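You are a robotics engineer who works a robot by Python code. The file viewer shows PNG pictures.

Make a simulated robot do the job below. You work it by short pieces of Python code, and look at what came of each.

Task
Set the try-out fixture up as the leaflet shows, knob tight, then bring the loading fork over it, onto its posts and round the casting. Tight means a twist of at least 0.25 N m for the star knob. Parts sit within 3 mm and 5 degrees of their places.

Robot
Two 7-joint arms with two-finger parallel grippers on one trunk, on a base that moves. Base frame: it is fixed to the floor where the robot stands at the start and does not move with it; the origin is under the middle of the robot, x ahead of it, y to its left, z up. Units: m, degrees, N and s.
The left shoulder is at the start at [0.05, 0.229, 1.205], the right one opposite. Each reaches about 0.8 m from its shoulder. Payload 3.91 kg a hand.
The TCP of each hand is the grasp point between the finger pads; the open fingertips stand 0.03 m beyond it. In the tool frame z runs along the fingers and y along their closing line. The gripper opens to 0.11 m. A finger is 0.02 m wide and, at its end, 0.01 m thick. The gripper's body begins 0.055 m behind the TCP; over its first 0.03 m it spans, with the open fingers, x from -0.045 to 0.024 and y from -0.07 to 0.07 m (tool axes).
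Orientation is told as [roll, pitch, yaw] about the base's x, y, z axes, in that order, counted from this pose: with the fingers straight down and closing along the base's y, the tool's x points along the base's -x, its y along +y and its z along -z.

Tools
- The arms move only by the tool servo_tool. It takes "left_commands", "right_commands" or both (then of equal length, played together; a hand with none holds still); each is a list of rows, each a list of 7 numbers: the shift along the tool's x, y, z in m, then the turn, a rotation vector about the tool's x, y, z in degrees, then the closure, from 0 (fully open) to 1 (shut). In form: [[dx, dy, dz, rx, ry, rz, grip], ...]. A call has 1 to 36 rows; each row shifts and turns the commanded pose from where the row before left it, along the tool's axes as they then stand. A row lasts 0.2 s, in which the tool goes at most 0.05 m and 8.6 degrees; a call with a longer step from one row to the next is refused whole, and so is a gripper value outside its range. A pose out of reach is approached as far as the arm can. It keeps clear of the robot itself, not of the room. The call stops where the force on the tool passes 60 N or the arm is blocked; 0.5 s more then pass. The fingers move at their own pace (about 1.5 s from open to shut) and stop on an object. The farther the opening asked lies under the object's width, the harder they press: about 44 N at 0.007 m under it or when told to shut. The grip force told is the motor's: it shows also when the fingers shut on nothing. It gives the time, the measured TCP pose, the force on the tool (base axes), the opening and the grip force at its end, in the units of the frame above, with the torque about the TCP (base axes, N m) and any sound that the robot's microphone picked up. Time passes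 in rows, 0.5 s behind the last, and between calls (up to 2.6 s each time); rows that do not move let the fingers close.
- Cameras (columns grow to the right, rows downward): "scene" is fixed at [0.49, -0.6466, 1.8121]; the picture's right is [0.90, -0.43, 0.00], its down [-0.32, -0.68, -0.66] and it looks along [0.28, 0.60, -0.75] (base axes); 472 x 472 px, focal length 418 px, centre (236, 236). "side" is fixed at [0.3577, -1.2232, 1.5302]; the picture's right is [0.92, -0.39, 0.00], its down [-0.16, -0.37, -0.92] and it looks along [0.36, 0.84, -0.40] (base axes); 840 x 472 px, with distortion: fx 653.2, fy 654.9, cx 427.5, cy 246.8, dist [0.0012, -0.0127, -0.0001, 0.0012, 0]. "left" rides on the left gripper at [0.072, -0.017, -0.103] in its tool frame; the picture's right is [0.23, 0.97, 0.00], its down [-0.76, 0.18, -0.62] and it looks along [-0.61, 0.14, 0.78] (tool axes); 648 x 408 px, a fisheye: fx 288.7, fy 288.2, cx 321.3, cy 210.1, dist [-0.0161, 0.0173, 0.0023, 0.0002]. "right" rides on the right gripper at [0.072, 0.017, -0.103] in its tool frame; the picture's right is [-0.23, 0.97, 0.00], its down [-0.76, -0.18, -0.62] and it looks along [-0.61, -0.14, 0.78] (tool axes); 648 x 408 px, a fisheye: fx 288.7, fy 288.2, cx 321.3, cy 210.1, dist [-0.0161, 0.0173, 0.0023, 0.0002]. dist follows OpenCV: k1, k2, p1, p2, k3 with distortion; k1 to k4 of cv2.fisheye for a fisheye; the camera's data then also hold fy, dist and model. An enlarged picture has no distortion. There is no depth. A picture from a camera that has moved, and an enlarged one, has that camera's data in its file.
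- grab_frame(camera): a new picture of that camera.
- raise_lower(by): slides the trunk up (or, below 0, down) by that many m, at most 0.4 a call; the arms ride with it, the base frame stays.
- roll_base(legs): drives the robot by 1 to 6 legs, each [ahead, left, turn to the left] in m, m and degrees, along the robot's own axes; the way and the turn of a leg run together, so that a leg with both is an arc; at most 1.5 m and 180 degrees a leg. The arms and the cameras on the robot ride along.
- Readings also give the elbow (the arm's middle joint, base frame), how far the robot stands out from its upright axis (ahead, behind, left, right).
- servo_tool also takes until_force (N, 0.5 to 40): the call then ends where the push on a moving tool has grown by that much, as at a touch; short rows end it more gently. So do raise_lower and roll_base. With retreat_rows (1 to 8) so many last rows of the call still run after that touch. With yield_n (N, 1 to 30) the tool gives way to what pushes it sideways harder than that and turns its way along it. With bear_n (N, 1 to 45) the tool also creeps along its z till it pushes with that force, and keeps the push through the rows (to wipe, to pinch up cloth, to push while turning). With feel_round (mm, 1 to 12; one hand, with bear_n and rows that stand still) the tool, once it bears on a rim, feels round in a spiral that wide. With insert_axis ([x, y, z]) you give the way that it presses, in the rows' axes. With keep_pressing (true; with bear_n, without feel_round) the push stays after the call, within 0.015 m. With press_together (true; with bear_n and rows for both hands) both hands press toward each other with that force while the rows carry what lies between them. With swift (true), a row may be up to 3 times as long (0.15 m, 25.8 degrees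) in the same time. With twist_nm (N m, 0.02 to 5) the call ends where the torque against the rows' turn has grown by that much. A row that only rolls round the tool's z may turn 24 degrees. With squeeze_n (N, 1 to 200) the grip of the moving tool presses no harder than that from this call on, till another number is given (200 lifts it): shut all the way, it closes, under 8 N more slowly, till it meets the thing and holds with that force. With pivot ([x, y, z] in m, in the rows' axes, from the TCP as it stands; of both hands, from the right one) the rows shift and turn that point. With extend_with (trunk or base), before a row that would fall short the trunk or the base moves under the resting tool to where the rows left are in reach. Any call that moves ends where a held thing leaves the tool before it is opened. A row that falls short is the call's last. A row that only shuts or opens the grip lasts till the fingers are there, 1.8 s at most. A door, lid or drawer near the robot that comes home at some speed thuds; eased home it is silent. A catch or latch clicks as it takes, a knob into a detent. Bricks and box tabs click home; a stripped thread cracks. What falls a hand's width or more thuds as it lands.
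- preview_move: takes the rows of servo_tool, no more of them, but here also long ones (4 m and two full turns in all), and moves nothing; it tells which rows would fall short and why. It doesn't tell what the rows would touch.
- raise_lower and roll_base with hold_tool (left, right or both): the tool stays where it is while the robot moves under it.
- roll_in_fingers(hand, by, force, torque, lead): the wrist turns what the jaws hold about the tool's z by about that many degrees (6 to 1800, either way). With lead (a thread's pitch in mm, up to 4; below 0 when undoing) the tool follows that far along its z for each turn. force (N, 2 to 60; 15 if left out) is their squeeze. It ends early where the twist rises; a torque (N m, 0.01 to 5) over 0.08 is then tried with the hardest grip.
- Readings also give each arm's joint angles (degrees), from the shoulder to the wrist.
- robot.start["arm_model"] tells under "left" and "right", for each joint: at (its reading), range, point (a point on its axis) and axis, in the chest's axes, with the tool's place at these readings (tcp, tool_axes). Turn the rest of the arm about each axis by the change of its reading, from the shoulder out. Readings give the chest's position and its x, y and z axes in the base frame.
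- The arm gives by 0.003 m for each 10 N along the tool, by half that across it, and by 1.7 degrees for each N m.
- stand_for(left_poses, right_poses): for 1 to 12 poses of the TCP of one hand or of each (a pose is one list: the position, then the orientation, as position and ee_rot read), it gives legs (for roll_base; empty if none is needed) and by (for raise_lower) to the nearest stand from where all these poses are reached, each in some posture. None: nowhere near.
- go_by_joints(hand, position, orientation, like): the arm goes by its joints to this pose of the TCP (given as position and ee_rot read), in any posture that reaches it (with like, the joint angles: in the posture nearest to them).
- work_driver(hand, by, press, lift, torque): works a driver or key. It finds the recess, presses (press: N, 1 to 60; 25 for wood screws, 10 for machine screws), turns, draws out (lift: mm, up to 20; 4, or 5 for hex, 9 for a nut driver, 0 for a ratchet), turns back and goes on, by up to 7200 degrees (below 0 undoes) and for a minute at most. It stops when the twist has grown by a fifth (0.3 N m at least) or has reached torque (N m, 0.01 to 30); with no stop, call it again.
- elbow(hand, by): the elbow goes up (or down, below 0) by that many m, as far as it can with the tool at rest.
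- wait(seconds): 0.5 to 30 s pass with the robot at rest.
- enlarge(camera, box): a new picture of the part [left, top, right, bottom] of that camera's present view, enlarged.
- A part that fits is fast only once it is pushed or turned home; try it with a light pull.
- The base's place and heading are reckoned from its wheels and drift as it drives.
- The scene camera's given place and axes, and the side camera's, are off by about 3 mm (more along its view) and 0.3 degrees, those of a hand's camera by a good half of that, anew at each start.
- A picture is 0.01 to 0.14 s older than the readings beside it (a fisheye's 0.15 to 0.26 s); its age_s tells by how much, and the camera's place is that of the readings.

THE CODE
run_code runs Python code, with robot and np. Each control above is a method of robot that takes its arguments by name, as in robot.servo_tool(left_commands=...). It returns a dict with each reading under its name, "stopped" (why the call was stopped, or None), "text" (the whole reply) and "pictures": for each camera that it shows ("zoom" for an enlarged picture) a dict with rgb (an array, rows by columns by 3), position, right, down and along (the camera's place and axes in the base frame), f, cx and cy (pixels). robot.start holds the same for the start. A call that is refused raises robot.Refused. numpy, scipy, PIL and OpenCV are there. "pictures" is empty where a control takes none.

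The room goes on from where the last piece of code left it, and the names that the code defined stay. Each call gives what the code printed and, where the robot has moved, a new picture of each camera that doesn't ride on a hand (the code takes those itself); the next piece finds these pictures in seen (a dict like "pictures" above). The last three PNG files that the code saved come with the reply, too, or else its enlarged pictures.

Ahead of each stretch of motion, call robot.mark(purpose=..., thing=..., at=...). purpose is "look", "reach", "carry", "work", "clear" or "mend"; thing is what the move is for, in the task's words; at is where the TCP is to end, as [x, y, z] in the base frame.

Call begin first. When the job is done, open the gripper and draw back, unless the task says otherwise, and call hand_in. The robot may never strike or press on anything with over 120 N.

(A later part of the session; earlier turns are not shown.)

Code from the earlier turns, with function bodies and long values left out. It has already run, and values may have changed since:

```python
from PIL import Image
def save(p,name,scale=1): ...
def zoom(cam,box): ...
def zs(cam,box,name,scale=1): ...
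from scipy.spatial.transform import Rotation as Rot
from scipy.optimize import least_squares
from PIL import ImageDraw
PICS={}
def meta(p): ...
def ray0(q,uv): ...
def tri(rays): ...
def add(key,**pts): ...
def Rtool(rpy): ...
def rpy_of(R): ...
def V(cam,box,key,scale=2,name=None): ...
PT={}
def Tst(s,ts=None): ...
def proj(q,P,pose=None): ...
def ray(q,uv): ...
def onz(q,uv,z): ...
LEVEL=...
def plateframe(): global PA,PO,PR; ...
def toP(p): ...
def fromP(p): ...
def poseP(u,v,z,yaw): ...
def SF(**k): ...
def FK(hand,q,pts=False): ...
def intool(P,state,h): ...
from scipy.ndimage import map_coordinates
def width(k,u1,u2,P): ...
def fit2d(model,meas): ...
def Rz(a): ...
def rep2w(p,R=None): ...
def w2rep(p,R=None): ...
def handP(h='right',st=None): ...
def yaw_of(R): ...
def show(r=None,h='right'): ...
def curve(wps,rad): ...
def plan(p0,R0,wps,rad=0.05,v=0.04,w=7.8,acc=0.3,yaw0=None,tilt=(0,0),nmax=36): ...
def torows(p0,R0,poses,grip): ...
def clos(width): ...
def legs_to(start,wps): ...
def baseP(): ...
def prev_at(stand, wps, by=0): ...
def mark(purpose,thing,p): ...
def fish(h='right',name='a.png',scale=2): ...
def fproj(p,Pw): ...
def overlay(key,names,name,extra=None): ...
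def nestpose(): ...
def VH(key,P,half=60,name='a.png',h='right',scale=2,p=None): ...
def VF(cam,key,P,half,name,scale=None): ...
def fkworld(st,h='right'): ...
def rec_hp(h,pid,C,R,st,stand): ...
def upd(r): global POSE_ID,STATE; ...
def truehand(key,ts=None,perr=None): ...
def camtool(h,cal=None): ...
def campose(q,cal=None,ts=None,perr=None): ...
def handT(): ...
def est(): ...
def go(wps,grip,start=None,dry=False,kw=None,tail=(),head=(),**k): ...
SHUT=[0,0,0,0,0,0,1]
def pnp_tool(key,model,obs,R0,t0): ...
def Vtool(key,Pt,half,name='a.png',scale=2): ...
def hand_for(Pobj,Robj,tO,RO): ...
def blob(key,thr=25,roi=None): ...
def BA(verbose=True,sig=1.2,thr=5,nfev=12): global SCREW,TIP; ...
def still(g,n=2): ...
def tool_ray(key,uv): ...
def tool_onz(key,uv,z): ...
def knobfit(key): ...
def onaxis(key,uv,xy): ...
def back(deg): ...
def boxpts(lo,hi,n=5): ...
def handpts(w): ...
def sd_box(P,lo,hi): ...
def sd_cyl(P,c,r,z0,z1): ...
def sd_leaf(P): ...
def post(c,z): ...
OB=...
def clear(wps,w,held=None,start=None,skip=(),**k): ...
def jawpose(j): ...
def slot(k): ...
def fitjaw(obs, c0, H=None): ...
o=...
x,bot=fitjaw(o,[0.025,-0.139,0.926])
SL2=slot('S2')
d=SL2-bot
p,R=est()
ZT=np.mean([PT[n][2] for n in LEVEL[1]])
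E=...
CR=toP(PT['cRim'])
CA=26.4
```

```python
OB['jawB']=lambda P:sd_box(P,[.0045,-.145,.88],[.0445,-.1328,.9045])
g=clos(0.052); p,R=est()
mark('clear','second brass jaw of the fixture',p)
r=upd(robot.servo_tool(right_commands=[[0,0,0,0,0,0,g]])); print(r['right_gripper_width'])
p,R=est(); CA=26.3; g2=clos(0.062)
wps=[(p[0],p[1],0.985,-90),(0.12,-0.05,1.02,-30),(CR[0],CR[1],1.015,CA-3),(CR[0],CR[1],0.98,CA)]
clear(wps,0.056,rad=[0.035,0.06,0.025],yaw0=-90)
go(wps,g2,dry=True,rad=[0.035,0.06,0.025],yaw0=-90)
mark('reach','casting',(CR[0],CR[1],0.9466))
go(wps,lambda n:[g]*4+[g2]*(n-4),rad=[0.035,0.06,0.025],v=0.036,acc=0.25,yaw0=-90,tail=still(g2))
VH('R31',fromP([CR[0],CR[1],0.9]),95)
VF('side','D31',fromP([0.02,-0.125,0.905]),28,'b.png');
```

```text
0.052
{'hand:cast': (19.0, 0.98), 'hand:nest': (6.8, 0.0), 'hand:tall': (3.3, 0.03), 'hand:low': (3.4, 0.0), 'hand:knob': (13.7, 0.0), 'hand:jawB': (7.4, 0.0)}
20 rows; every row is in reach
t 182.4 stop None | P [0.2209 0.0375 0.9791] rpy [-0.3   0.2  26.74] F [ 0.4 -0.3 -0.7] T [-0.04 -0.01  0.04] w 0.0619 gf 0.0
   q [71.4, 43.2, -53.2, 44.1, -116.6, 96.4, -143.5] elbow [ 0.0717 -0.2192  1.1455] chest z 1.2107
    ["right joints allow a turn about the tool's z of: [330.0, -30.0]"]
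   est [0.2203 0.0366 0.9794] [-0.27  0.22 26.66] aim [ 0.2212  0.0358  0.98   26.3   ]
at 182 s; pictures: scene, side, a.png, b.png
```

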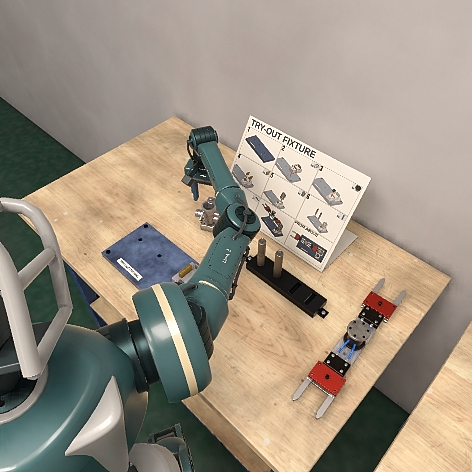

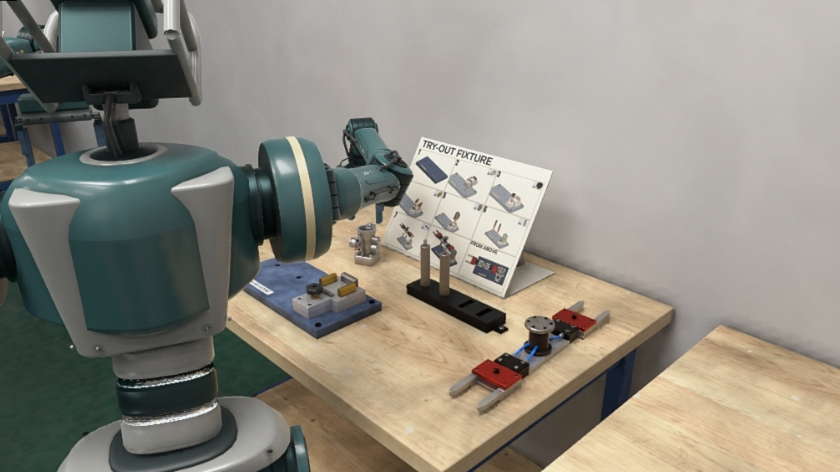

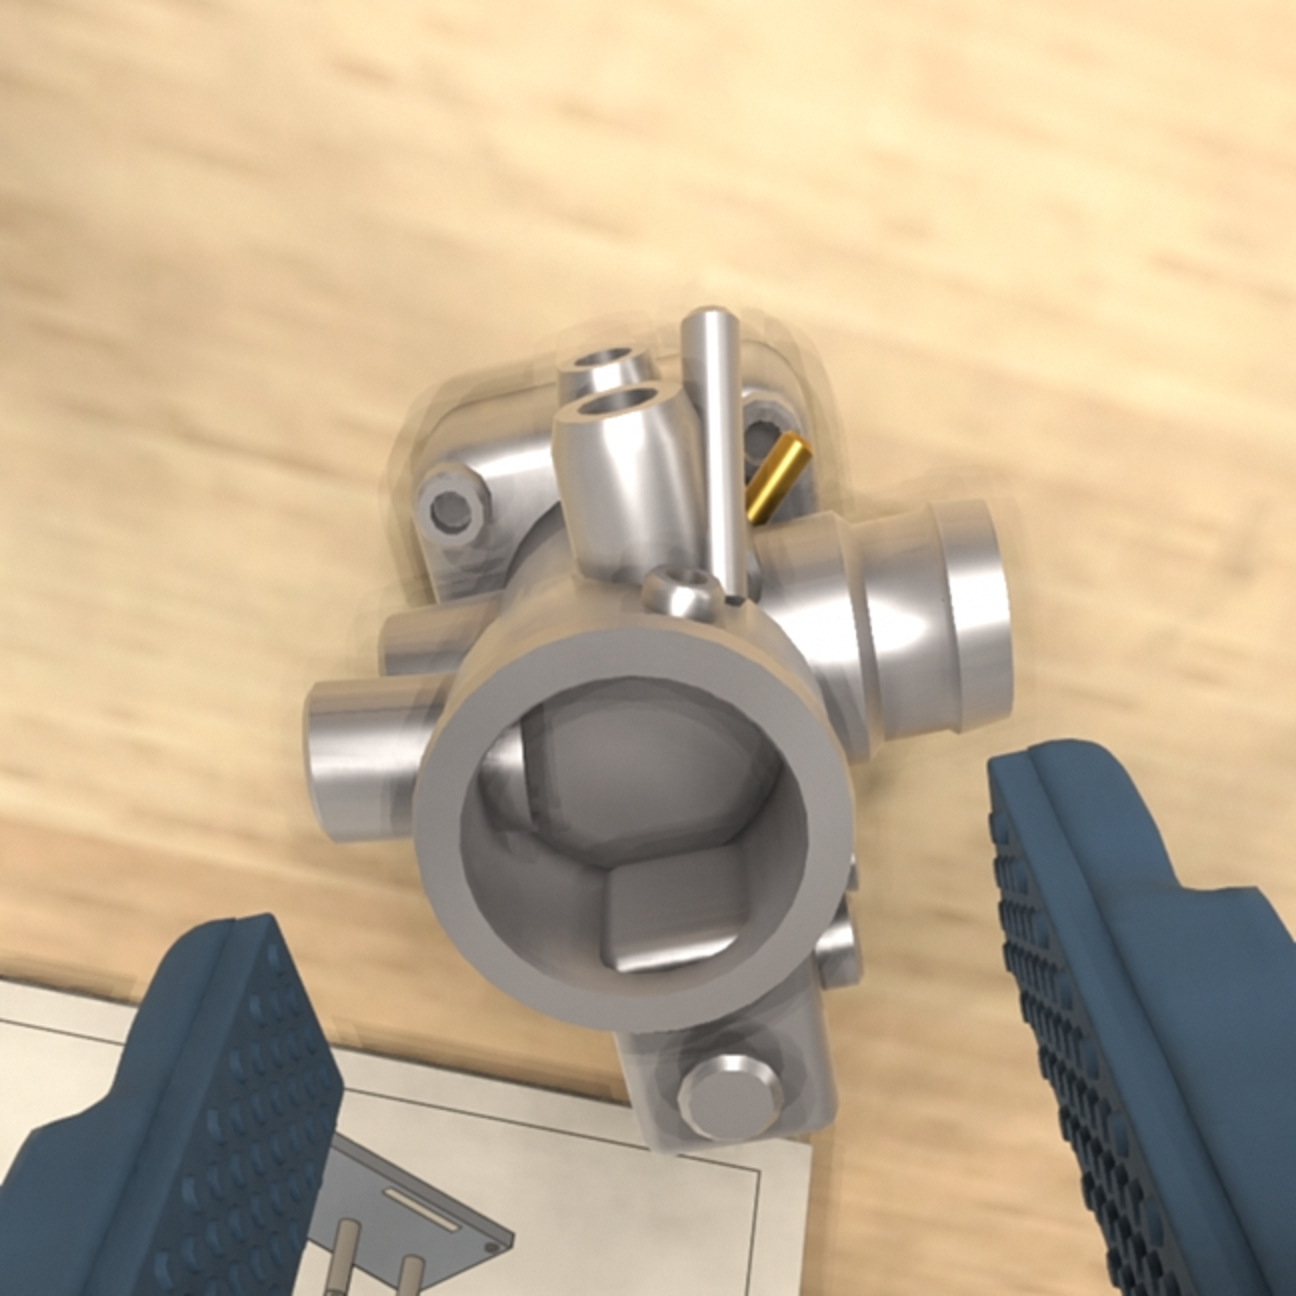

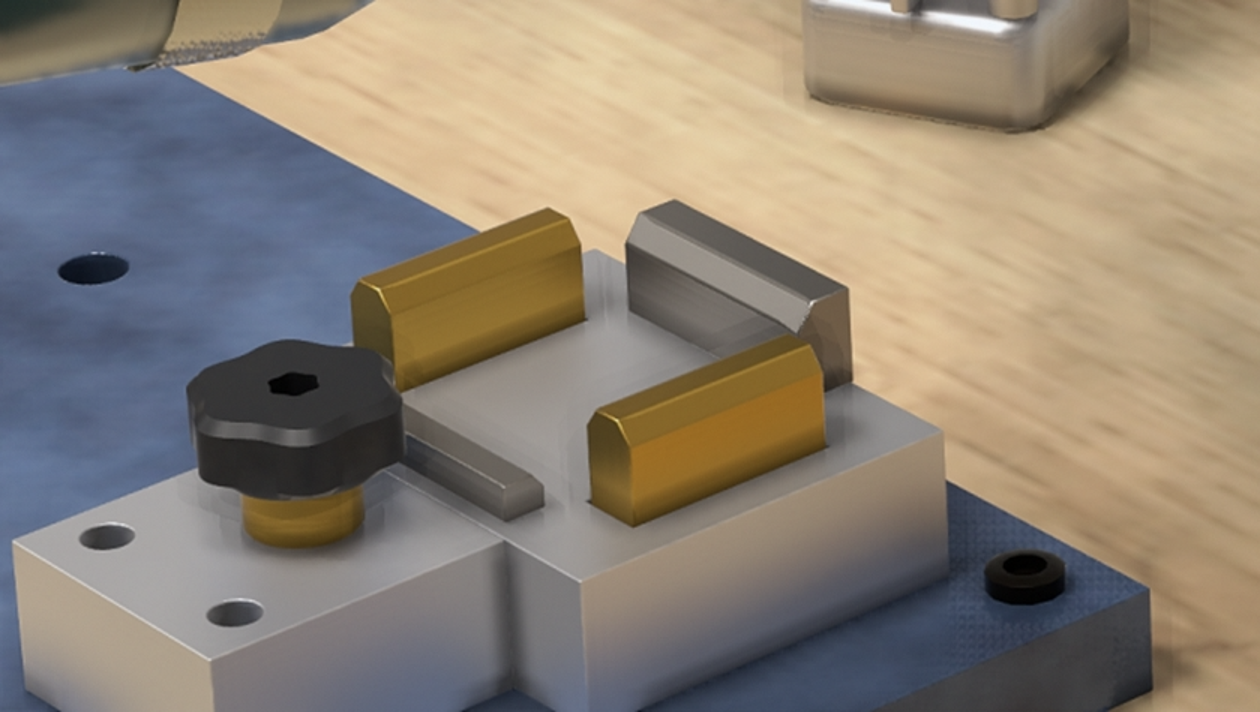

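```python
add('R31',cTop=(731,1102),cS2=(452,512),cS1=(765,440),cT1=(617,402),cT2=(603,358),cRing=(686,579),lfBLi=(759,1171)); PICS['R31']['sig']=2
from scipy.ndimage import gaussian_filter
def circfit(key,c,r,band=0.0015,angs=None,N=np.eye(3),it=2,fixr=False):
    """refine a level circle (plate frame) from image edges; z fixed"""
    g=gaussian_filter(PICS[key]['rgb'].astype(float),(1.5,1.5,0)); c=np.array(c,float)
    angs=np.radians(np.arange(0,360,4) if angs is None else angs)
    for _ in range(it):
        Q=[]
        for a in angs:
            rr=r+np.linspace(-band,band,61); P=c+np.outer(rr,[np.cos(a),np.sin(a),0]); uv=proj(key,P@PR.T+PO)-0.5
            if uv.min()<1 or uv[:,0].max()>g.shape[1]-2 or uv[:,1].max()>g.shape[0]-2: continue
            pr=np.stack([map_coordinates(g[...,k],[uv[:,1],uv[:,0]],order=1) for k in range(3)],1); d=np.linalg.norm(np.gradient(pr,axis=0),axis=1)
            i=np.argmax(d[2:-2])+2; Q.append(P[i,:2])
        Q=np.array(Q); s=least_squares(lambda x:np.linalg.norm(Q-x[:2],axis=1)-(r if fixr else x[2]),[c[0],c[1],r],loss='cauchy',f_scale=0.00015,x_scale=0.001)
        c[:2]=s.x[:2]; r=r if fixr else s.x[2]; band*=0.6
    return c,r,float(np.median(abs(s.fun)))
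BA()
CR=toP(PT['cRim'])
for k in('R31','S_cast','D_cast'): print(k,circfit(k,CR,0.0172),circfit(k,CR,0.0218))
p,R=est(); print(p,rpy_of(R)); 
for n in PT:
    if n[0]=='c': print(n,np.round(((toP(PT[n])-CR)@Rz(CA))*1000,1))
print([np.round(((toP(onz('R31',uv,ZT+0.0005))-CR)@Rz(CA))[:2]*1000,1) for uv in [(470,404),(550,385),(745,342)]])
```

```text
cost 169.3 rms 0.92 tip [0.0095 0.0008 0.0306] TS [ 0.0025 -0.0171 -0.0002] right [ 0.1 -0.8  3. ] [-0.02 -0.08  0.18]
('right', 26) true-cam [ 0.43  0.05 -1.19] [-0.008  0.038  0.036] true-tcp [-0.16 -0.34 -0.12]
('right', 28) true-cam [ 0.71  0.38 -1.39] [ 0.023 -0.047 -0.017] true-tcp [-0.76 -0.4   0.06]
('right', 31) true-cam [-0.22  1.13 -0.25] [ 0.    -0.014  0.051] true-tcp [-0.65 -1.02  0.45]
[(('j2b', 'S_jaw'), array([-4.9, -1.9]))]
R31 (array([0.2212, 0.0359, 0.929 ]), np.float64(0.017412484920938116), 3.154121731747776e-05) (array([0.2211, 0.0359, 0.929 ]), np.float64(0.021957501912698043), 3.9799779149545314e-05)
S_cast (array([0.221 , 0.0358, 0.929 ]), np.float64(0.017398473537833813), 3.809822212352647e-05) (array([0.2211, 0.0358, 0.929 ]), np.float64(0.021944087444559085), 7.028707892349322e-05)
D_cast (array([0.2208, 0.0358, 0.929 ]), np.float64(0.017312339087458106), 0.00014189962276675398) (array([0.2209, 0.0358, 0.929 ]), np.float64(0.021933519409153772), 0.00012134308759858756)
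[0.2197 0.0369 0.9796] [-0.2664  0.2142 26.687 ]
cRim [0. 0. 0.]
cTop [33.3  3.7 -1. ]
cB1 [ -5.5 -35.5 -25.9]
cT1 [-36.    6.4 -20.8]
cT2 [-36.    4.4 -42.7]
cRing [-21.9  10.1  -8.8]
cS1 [-19.8  20.1 -60.7]
cS2 [-19.9 -19.3 -61.1]
cBr [-20.4  23.4 -53.3]
cRod [-39.2  16.4 -29.7]
[array([-26. , -17.7]), array([-25.9,  -6.6]), array([-25.3,  19.8])]
at 182 s; pictures: none, as the robot has not moved
```

```python
CA=26.0; CR=np.array([0.2211,0.0358,0.929])
CAST={n:(toP(PT[n])-CR)@Rz(CA) for n in PT if n[0]=='c'}; CAST['cRim']=np.zeros(3); CH=CR[2]-ZT; print(CH)
go([(CR[0],CR[1],0.963,CA),(CR[0],CR[1],0.9468,CA)],lambda n:[g2]*(n-1)+[clos(0.052)],v=0.012,rad=0.008,tail=[SHUT,SHUT])
Vtool('R32',[0.003,0,0.035],100);
```

```text
0.08941456488912658
t 184.6 stop None | P [0.2218 0.0363 0.9474] rpy [-0.    0.1  25.76] F [ 0.  -0.8  0.4] T [-0.1  -0.09 -0.01] w 0.0432 gf 44.1
   q [68.6, 42.5, -53.5, 42.2, -116.3, 92.3, -143.6] elbow [ 0.0644 -0.22    1.1335] chest z 1.2107
    ["right joints allow a turn about the tool's z of: [330.0, -30.0]"]
   est [0.2212 0.0356 0.9475] [ 0.03  0.13 25.8 ] aim [ 0.2211  0.0358  0.9468 26.    ]
at 185 s; pictures: scene, side, a.png
```

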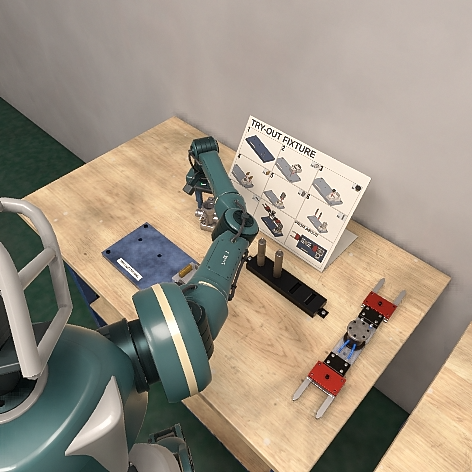

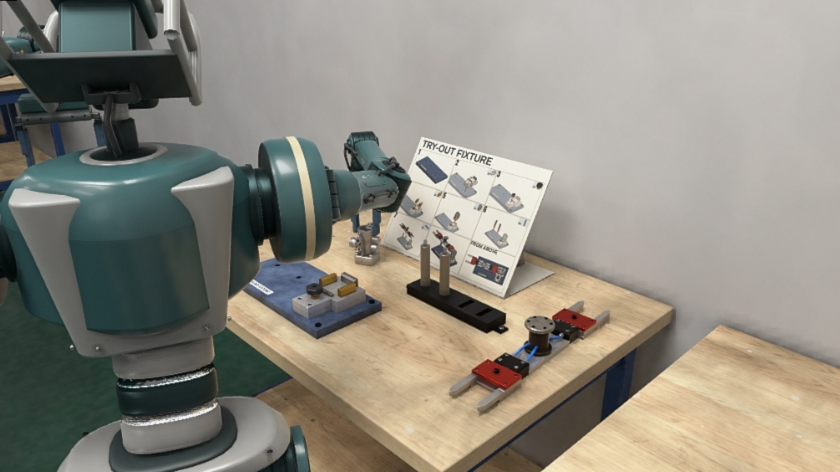

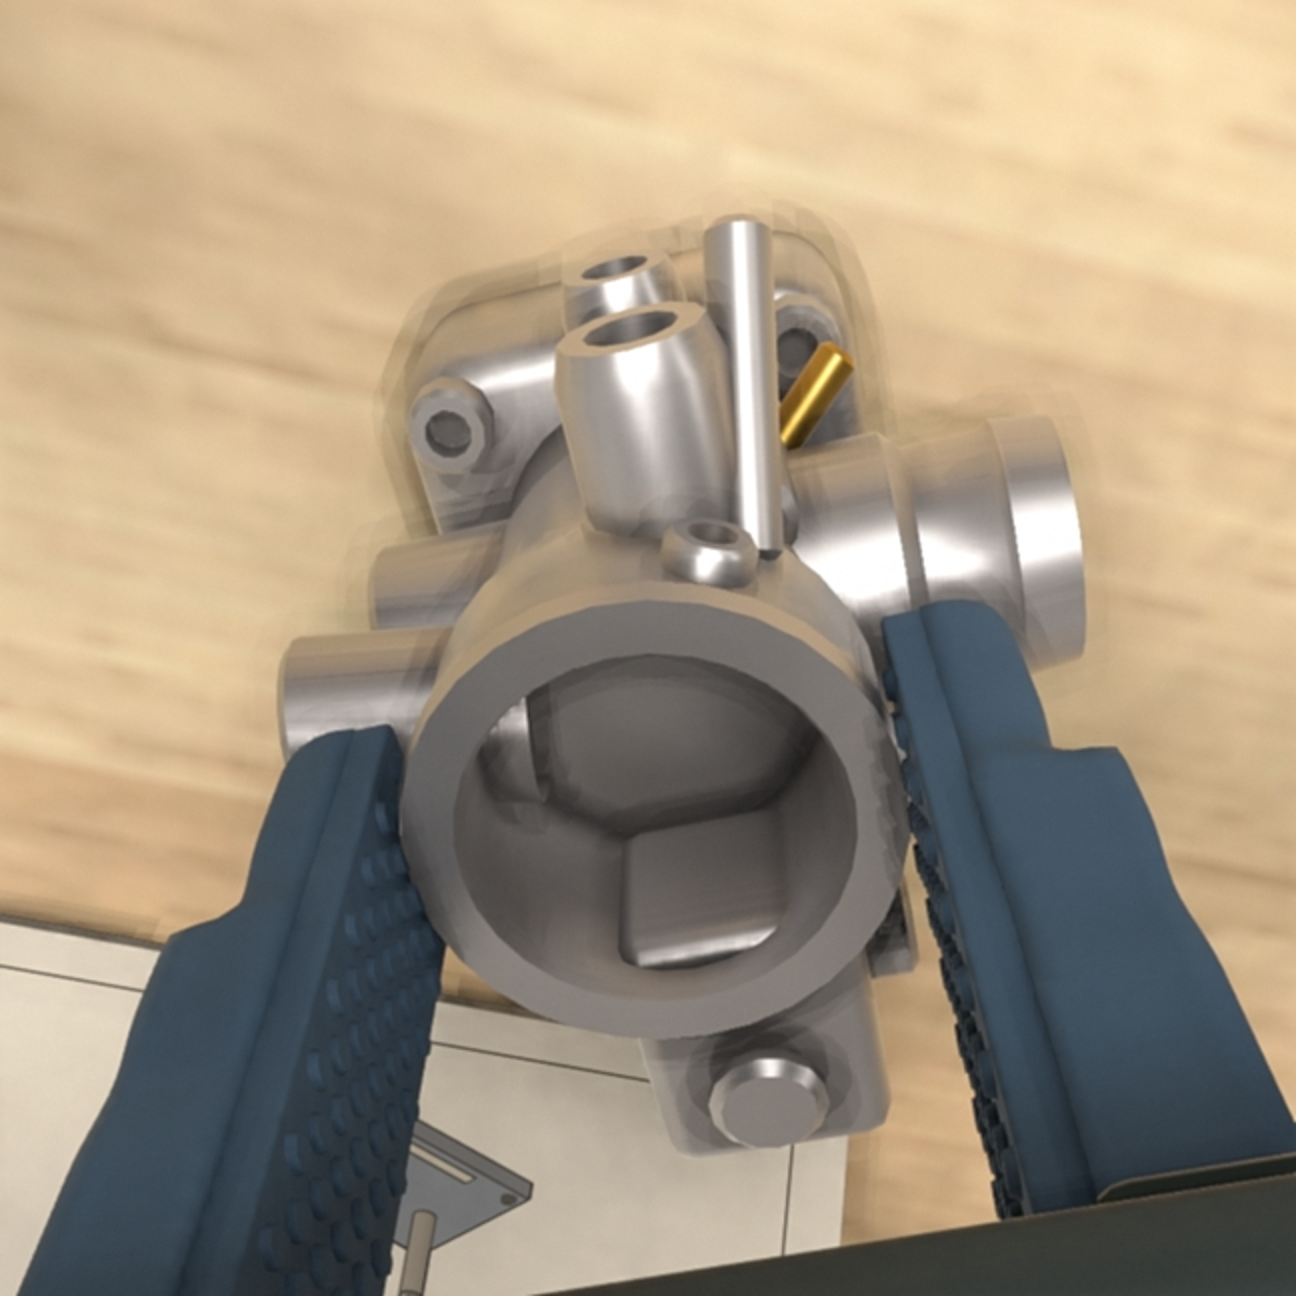

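```python
p,R=est(); OB.pop('cast'); PK=np.array([0.0247,-0.1060])
held=np.vstack([boxpts([-.026,-.026,.085],[.026,.026,.108]),boxpts([-.045,-.037,.018],[.04,.047,.078])])
wps=[(p[0]-0.003,p[1]-0.002,1.04,22),(0.12,-0.035,1.065,-35),(PK[0],PK[1],1.06,-88),(PK[0],PK[1],1.023,-90.1)]
clear(wps,0.043,held,rad=[0.05,0.06,0.025],yaw0=26,skip=('table',))
mark('carry','casting',(PK[0],PK[1],0.9945))
go(wps,1,rad=[0.05,0.06,0.025],v=0.03,w=7,acc=0.2,yaw0=26,tail=still(1))
Vtool('R33',[0.003,0,0.035],100,None); Vtool('R33w',[0.01,0,0.06],110,'a.png')
VF('side','D33',fromP([0.02,-0.115,0.935]),36,'b.png'); VF('scene','S33',fromP([0.02,-0.11,0.93]),32,'c.png');
```

```text
{'held:nest': (28.3, 0.98), 'held:tall': (10.6, 0.98), 'held:low': (22.5, 0.98), 'held:knob': (12.9, 0.98), 'held:jawA': (10.5, 0.98), 'held:jawB': (10.5, 0.98)}
t 189.9 stop None | P [ 0.0264 -0.1063  1.0204] rpy [  0.3    0.2  -89.84] F [-0.2  0.1 -2.3] T [ 0.03 -0.   -0.01] w 0.0432 gf 44.0
   q [57.8, 76.4, -53.2, 120.4, -93.8, 98.1, 19.3] elbow [ 0.1024 -0.3918  1.1684] chest z 1.2082
    ["right joints allow a turn about the tool's z of: [150.0, -190.0]"]
   est [ 0.0259 -0.1064  1.0215] [  0.19   0.12 -89.84] aim [  0.0247  -0.106    1.023  -90.1   ]
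at 190 s; pictures: scene, side, a.png, b.png, c.png
```

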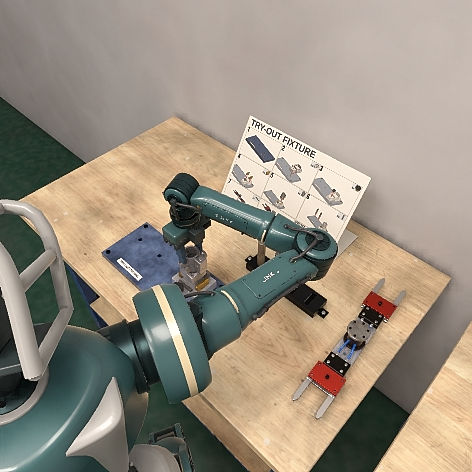

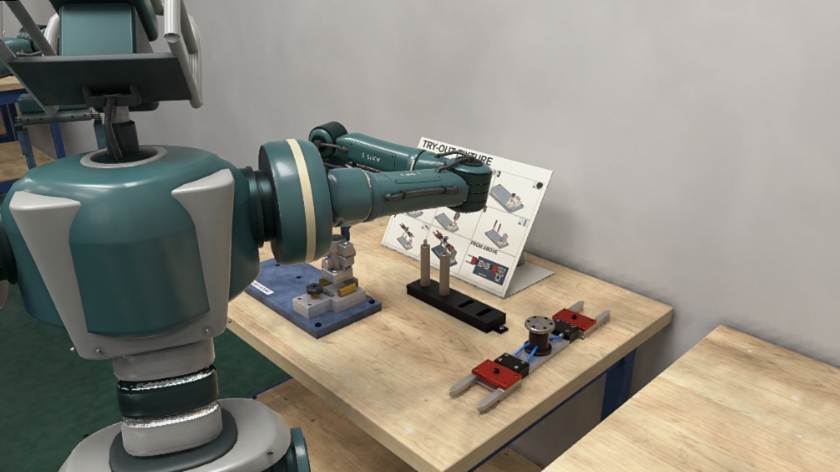

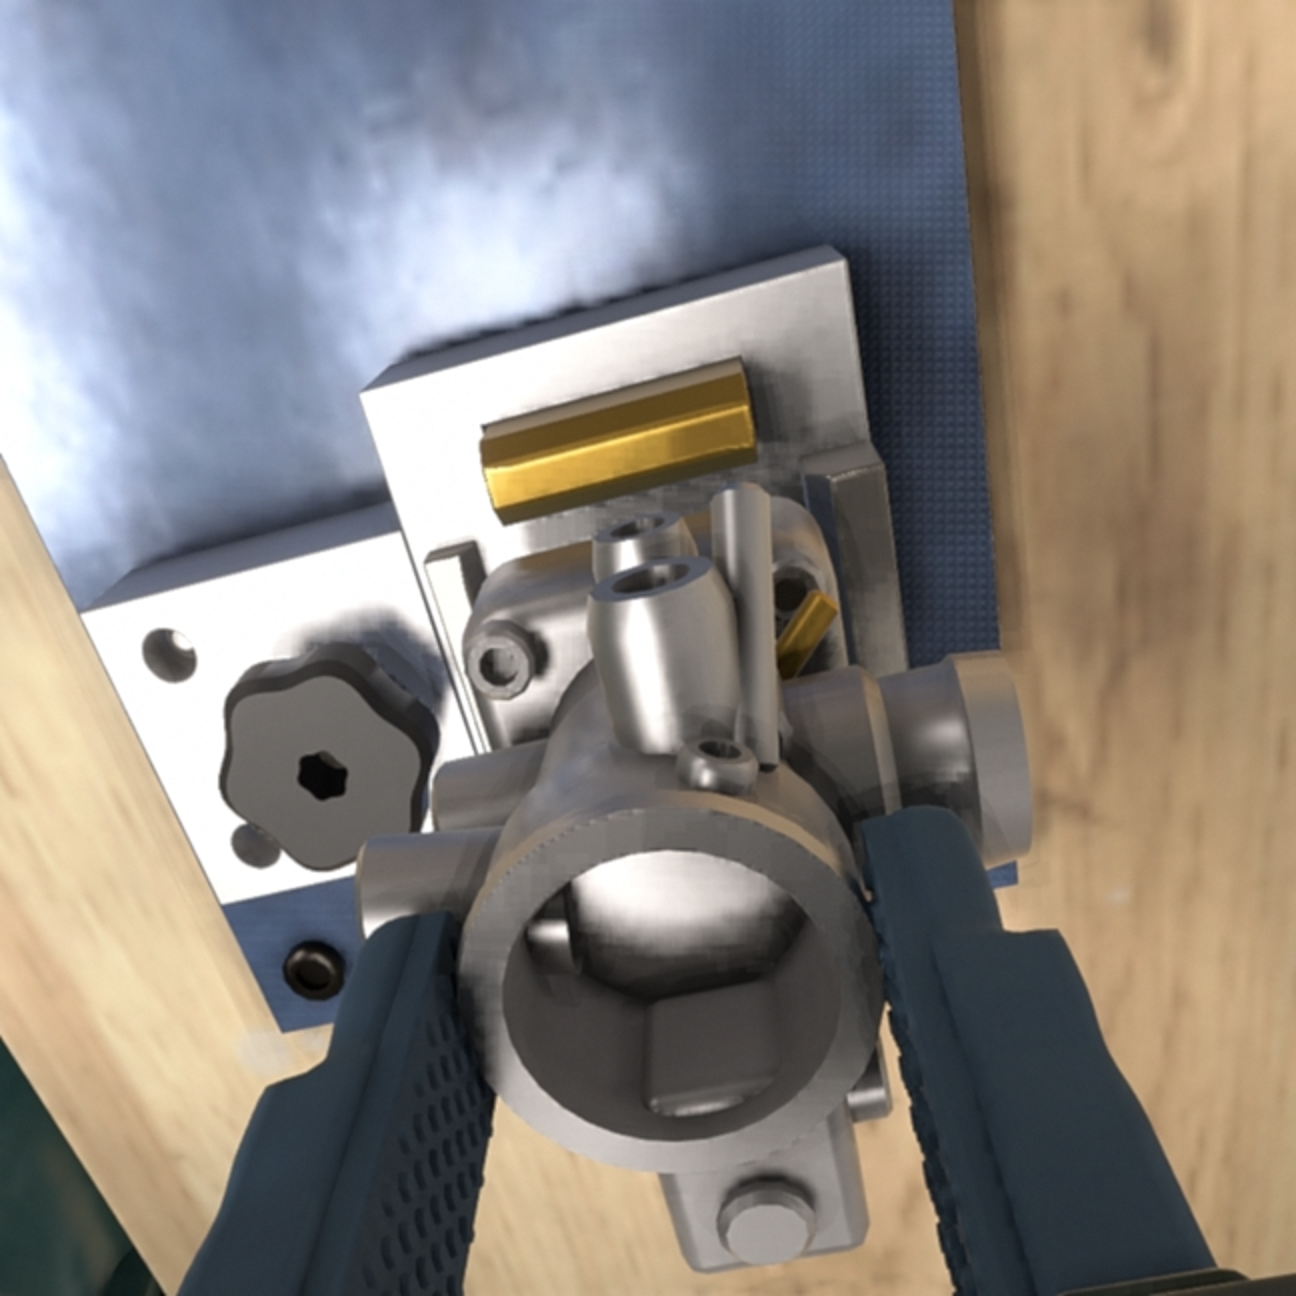

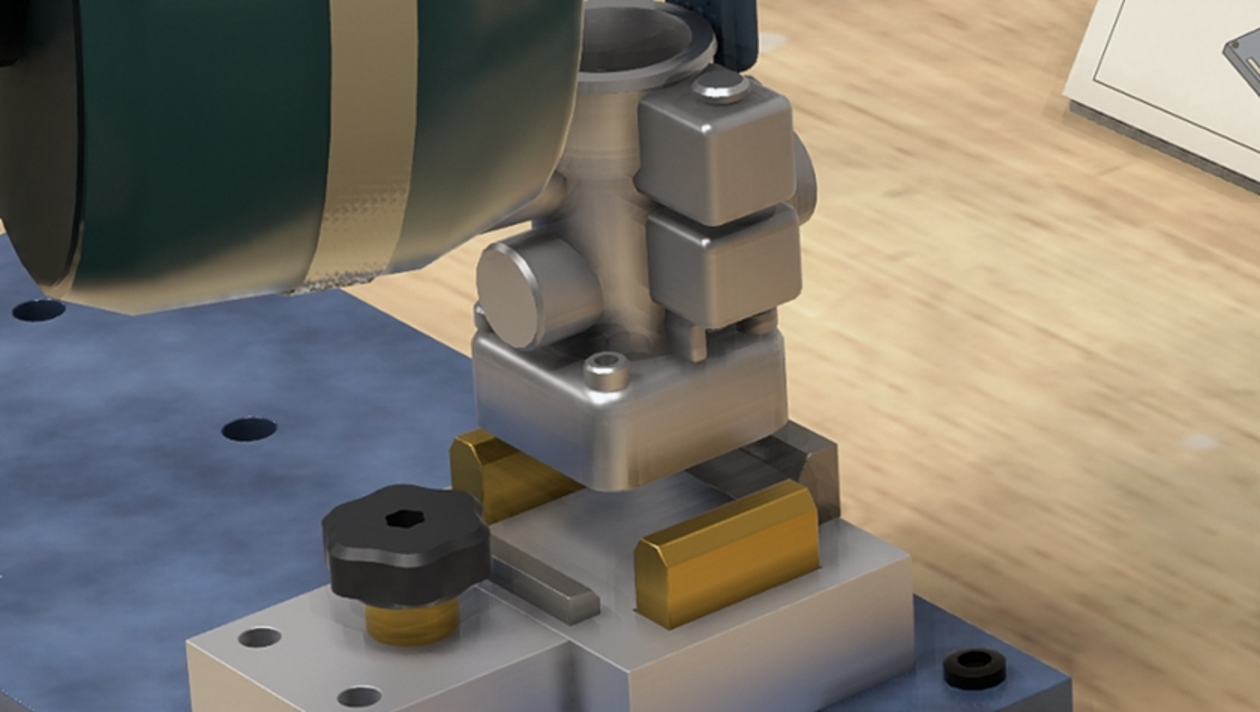

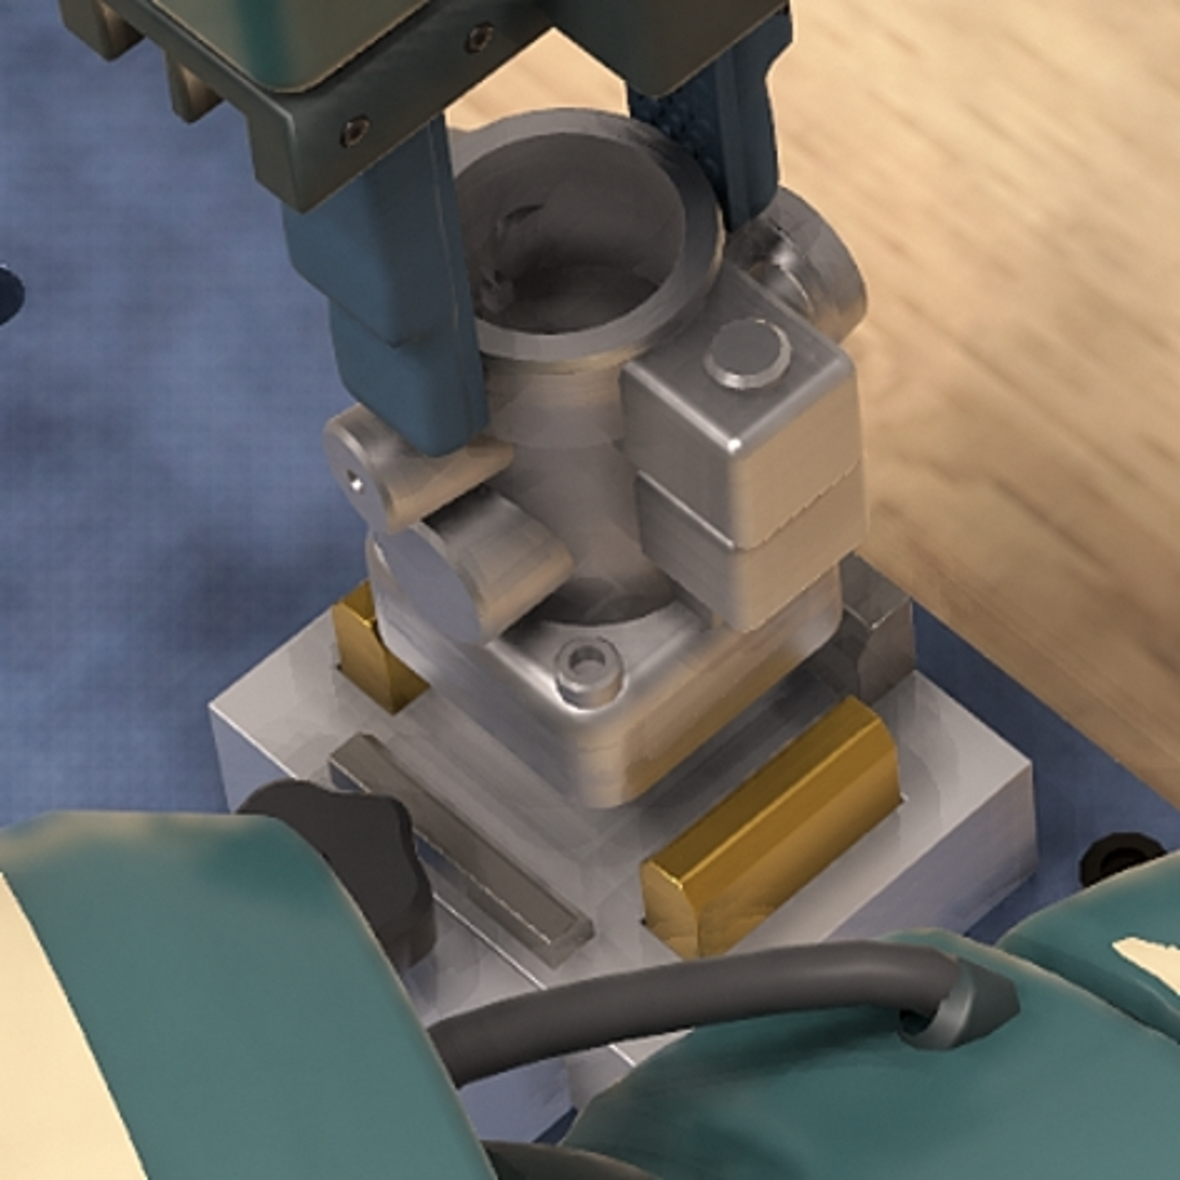

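```python
add('R33w',NC=(360,395),NA=(847,261),NE=(80,613),NF=(221,906),Nh1=(169,654.5),pFR=(282,1033),pBR=(1018,883),knobF=(322,776)); PICS['R33w']['sig']=1.4
add('S33',NC=(208,706),NB=(1032,762)); PICS['S33']['sig']=2
BA()
CAST['cS3']=np.array([0.0198,-0.0198,-0.061])
o=[('R33w','cS2',(499,662)),('R33w','cS1',(791,593)),('R33w','cTop',(767,1231)),('R33w','cT1',(652,579)),('R33w','cT2',(636,528)),('R33w','cRing',(718,751)),('D33','cTop',(720,81)),('D33','cS3',(606,360)),('S33','cTop',(746,350)),('S33','cB1',(356,481)),('S33','cS3',(587,660))]
def fitrigid(model,o,c0,yaw0,tiltprior=2.0):
    def f(x):
        R=Rot.from_rotvec(x[3:]).as_matrix()@Rz(yaw0)
        return np.r_[np.ravel([(proj(k,fromP(x[:3]+R@model[n]))-uv)/PICS[k].get('sig',1) for k,n,uv in o]),x[3:5]/np.radians(tiltprior)]
    s=least_squares(f,np.r_[c0,0,0,0],x_scale=[.001]*3+[.01]*3,loss='soft_l1',f_scale=1.5); x=s.x
    R=Rot.from_rotvec(x[3:]).as_matrix()@Rz(yaw0); print('origin',x[:3],'rot',np.degrees(x[3:]).round(2),'res',s.fun.round(1)); return x[:3],R
PICS['D33']['sig']=1.5
c,Rc=fitrigid(CAST,o,[0.025,-0.106,1.003],-90); foot=c+Rc@[0,0,-CH]; print('foot',foot)
print(circfit('R33w',c,0.0174),circfit('S33',c,0.0174,angs=np.arange(-120,60,4)))
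p,R=est(); print(p,rpy_of(R))
# pocket from the stops' feet
zN=PT['NA'][2]
print('tall',[toP(onz('D31',uv,zN))[:2] for uv in [(629,312)]],[toP(onz('D26',uv,zN))[:2] for uv in [(799,381),(973,467)]],'low',[toP(onz('D31',uv,zN))[:2] for uv in [(544,505),(507,521)]])
print('jaws',[toP(onz('D31',uv,zN))[:2] for uv in [(584,320),(592,503),(633,525),(825,447)]])
```

```text
cost 177.0 rms 0.92 tip [0.0095 0.0008 0.0306] TS [ 0.0024 -0.0172 -0.0001] right [ 0.1 -0.8  3. ] [-0.02 -0.07  0.18]
('right', 28) true-cam [ 0.84  0.4  -1.37] [ 0.021 -0.047 -0.016] true-tcp [-0.63 -0.38  0.08]
('right', 31) true-cam [-0.13  1.16 -0.22] [ 0.001 -0.015  0.05 ] true-tcp [-0.56 -0.98  0.47]
('right', 33) true-cam [-0.49  0.03 -1.38] [ 0.066 -0.027 -0.   ] true-tcp [-1.37 -0.37  0.88]
[(('j2b', 'S_jaw'), array([-4.8, -1.9]))]
origin [ 0.0248 -0.1062  1.0037] rot [ 0.16 -0.77  0.53] res [-0.7  2.1  1.4  0.2  0.4  0.9 -2.  -1.5  0.4 -1.5  0.6  0.5  0.1  1.7  0.2  0.1  0.1  0.5 -1.  -0.6  0.2  0.4  0.1 -0.4]
foot [ 0.026  -0.1059  0.9143]
(array([ 0.025 , -0.1062,  1.0037]), np.float64(0.017289418230586478), 4.745145634671953e-05) (array([ 0.0248, -0.1067,  1.0037]), np.float64(0.017539394091963693), 5.440735847961689e-05)
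[ 0.0248 -0.1062  1.0213] [  0.1732   0.1337 -89.8349]
tall [array([ 0.0516, -0.0816])] [array([ 0.0514, -0.082 ]), array([ 0.0528, -0.1282])] low [array([-0.0015, -0.1286]), array([-0.0092, -0.1289])]
jaws [array([ 0.0442, -0.0787]), array([ 0.0046, -0.1335]), array([ 0.0048, -0.1443]), array([ 0.0446, -0.1444])]
at 190 s; pictures: none, as the robot has not moved
```

```python
def rsq(h=0.026,r=0.007):
    out=[]
    for k,(sx,sy) in enumerate([(1,1),(-1,1),(-1,-1),(1,-1)]):
        for a in np.radians(np.linspace(90*k,90*k+90,8)): out.append([sx*(h-r)+r*np.cos(a),sy*(h-r)+r*np.sin(a),0])
    return np.array(out+out[:1])
def drawl(key,lines,name,crop=None,scale=2):
    im=Image.fromarray(PICS[key]['rgb']); x0,y0=0,0
    if crop: im=im.crop(crop); x0,y0=crop[:2]
    im=im.resize((im.width*scale,im.height*scale),Image.BICUBIC); d=ImageDraw.Draw(im)
    for P,col in lines:
        uv=(proj(key,np.asarray(P)@PR.T+PO)-[x0,y0])*scale; d.line([tuple(x) for x in uv],fill=col,width=1)
    im.save(name)
L=[(rsq()@Rc.T+foot,(255,0,0)),(rsq()@Rc.T+foot+Rc@[0,0,0.022],(0,255,0))]
drawl('D33',L,'a.png',(430,290,850,520),3); drawl('S33',L,'b.png',(330,480,900,850),2)
L0=[(rsq()@Rz(CA).T+[CR[0],CR[1],ZT],(255,0,0)),(rsq()@Rz(CA).T+[CR[0],CR[1],ZT+0.022],(0,255,0))]
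drawl('D_cast',L0,'c.png',(420,430,840,660),3)
```

```text
at 190 s; pictures: a.png, b.png, c.png
```

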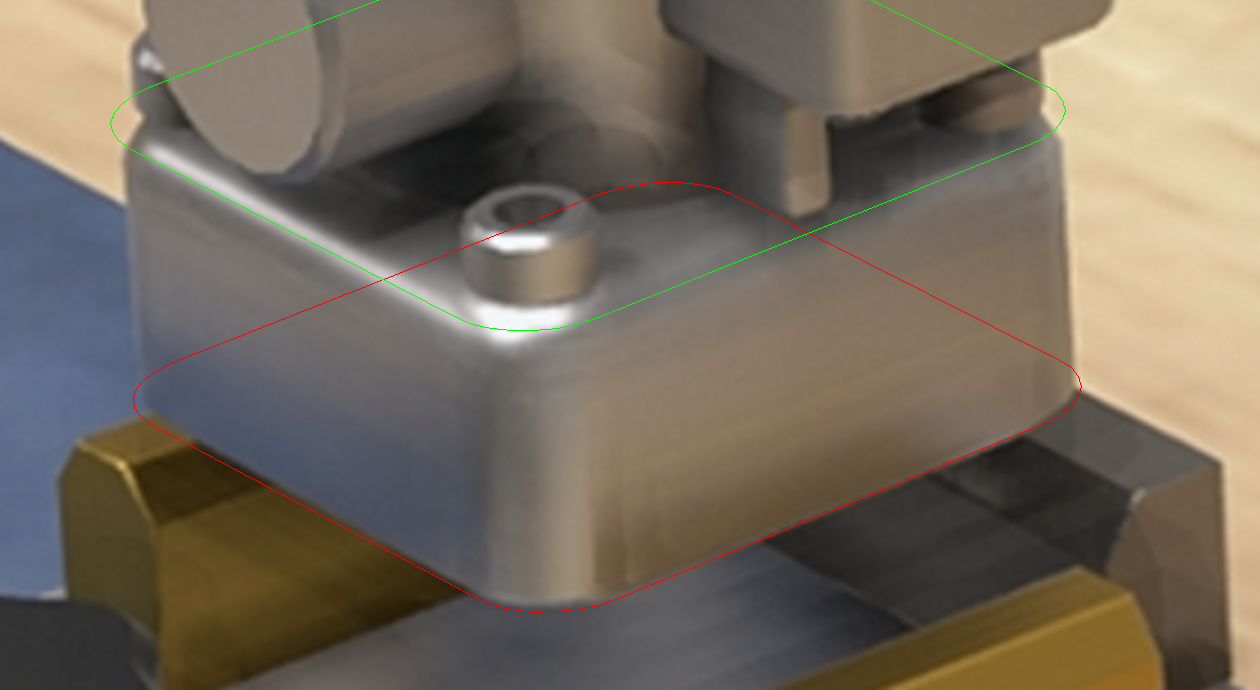

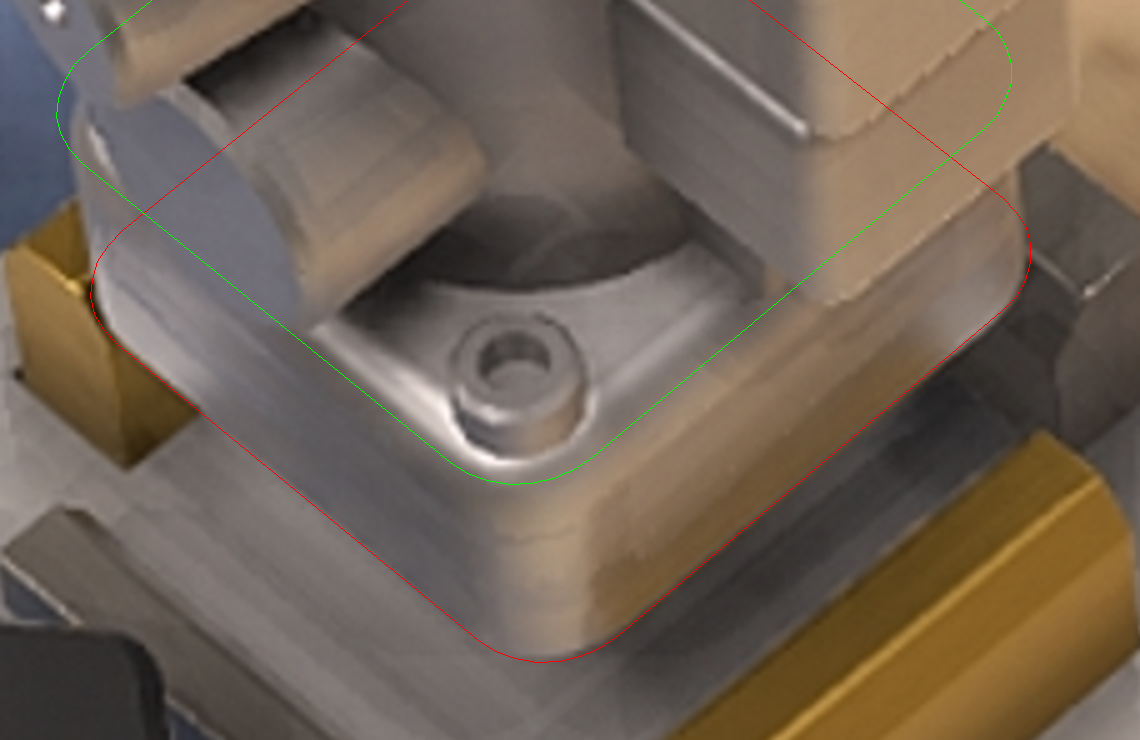

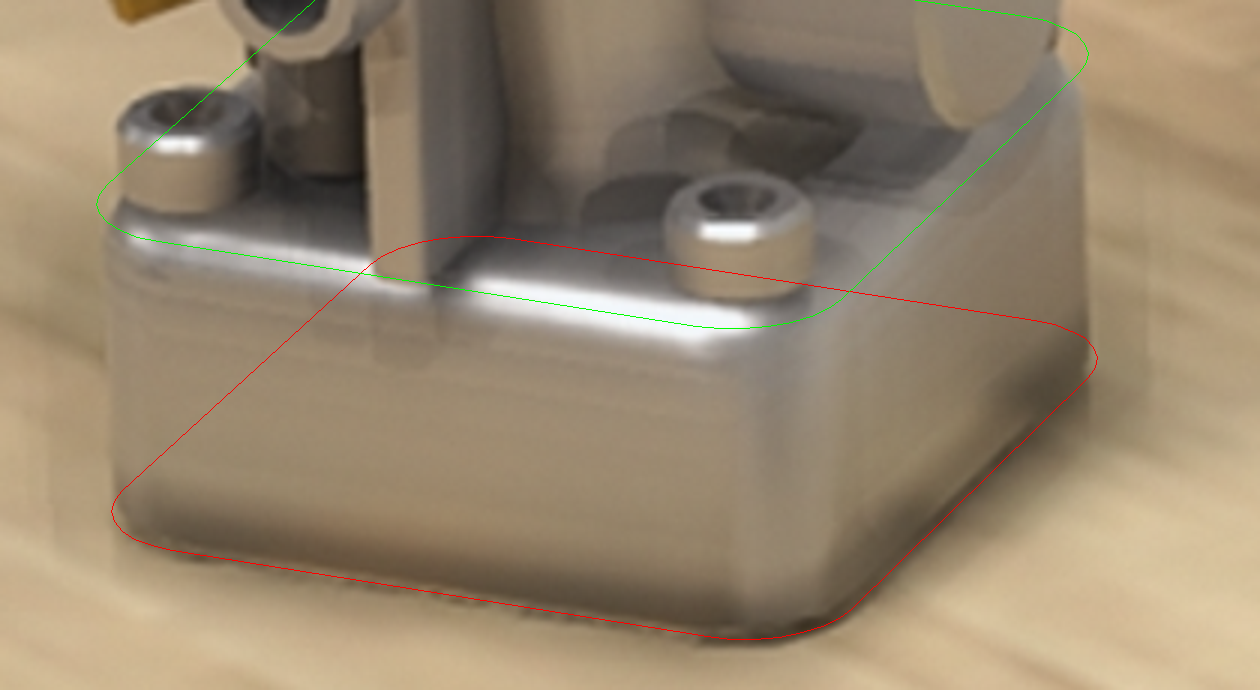

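```python
go([(0.0249,-0.1061,1.014,-90.25),(0.0249,-0.1061,0.990,-90.25)],1,v=0.004,acc=0.5,rad=0.003,tilt=(0.0,0.44),kw=dict(until_force=7))
VF('side','D34',fromP([0.02,-0.115,0.925]),36,'a.png'); VF('scene','S34',fromP([0.02,-0.11,0.92]),32,'b.png');
```

```text
t 192.5 stop stopped in row 10 (right hand): the force on the tool changed by as much as was asked; the commanded pose now lies on the row's line, as far along as the tool got | P [ 0.0253 -0.1058  0.9943] rpy [ -0.3   -0.2  -90.44] F [0.1 0.1 0.1] T [0.04 0.06 0.  ] w 0.0432 gf 44.3
   q [54.5, 76.4, -54.9, 119.9, -96.3, 94.2, 19.2] elbow [ 0.1041 -0.3966  1.1668] chest z 1.2082
    ["right joints allow a turn about the tool's z of: [150.0, -190.0]", "stopped in row 10 (right hand): the force on the tool changed by as much as was asked; the commanded pose now lies on the row's line, as far along as the tool got"]
   est [ 0.025  -0.1067  0.9951] [ -0.29  -0.14 -90.47] aim [  0.0249  -0.1061   0.99   -90.25  ]
at 192 s; pictures: scene, side, a.png, b.png
```

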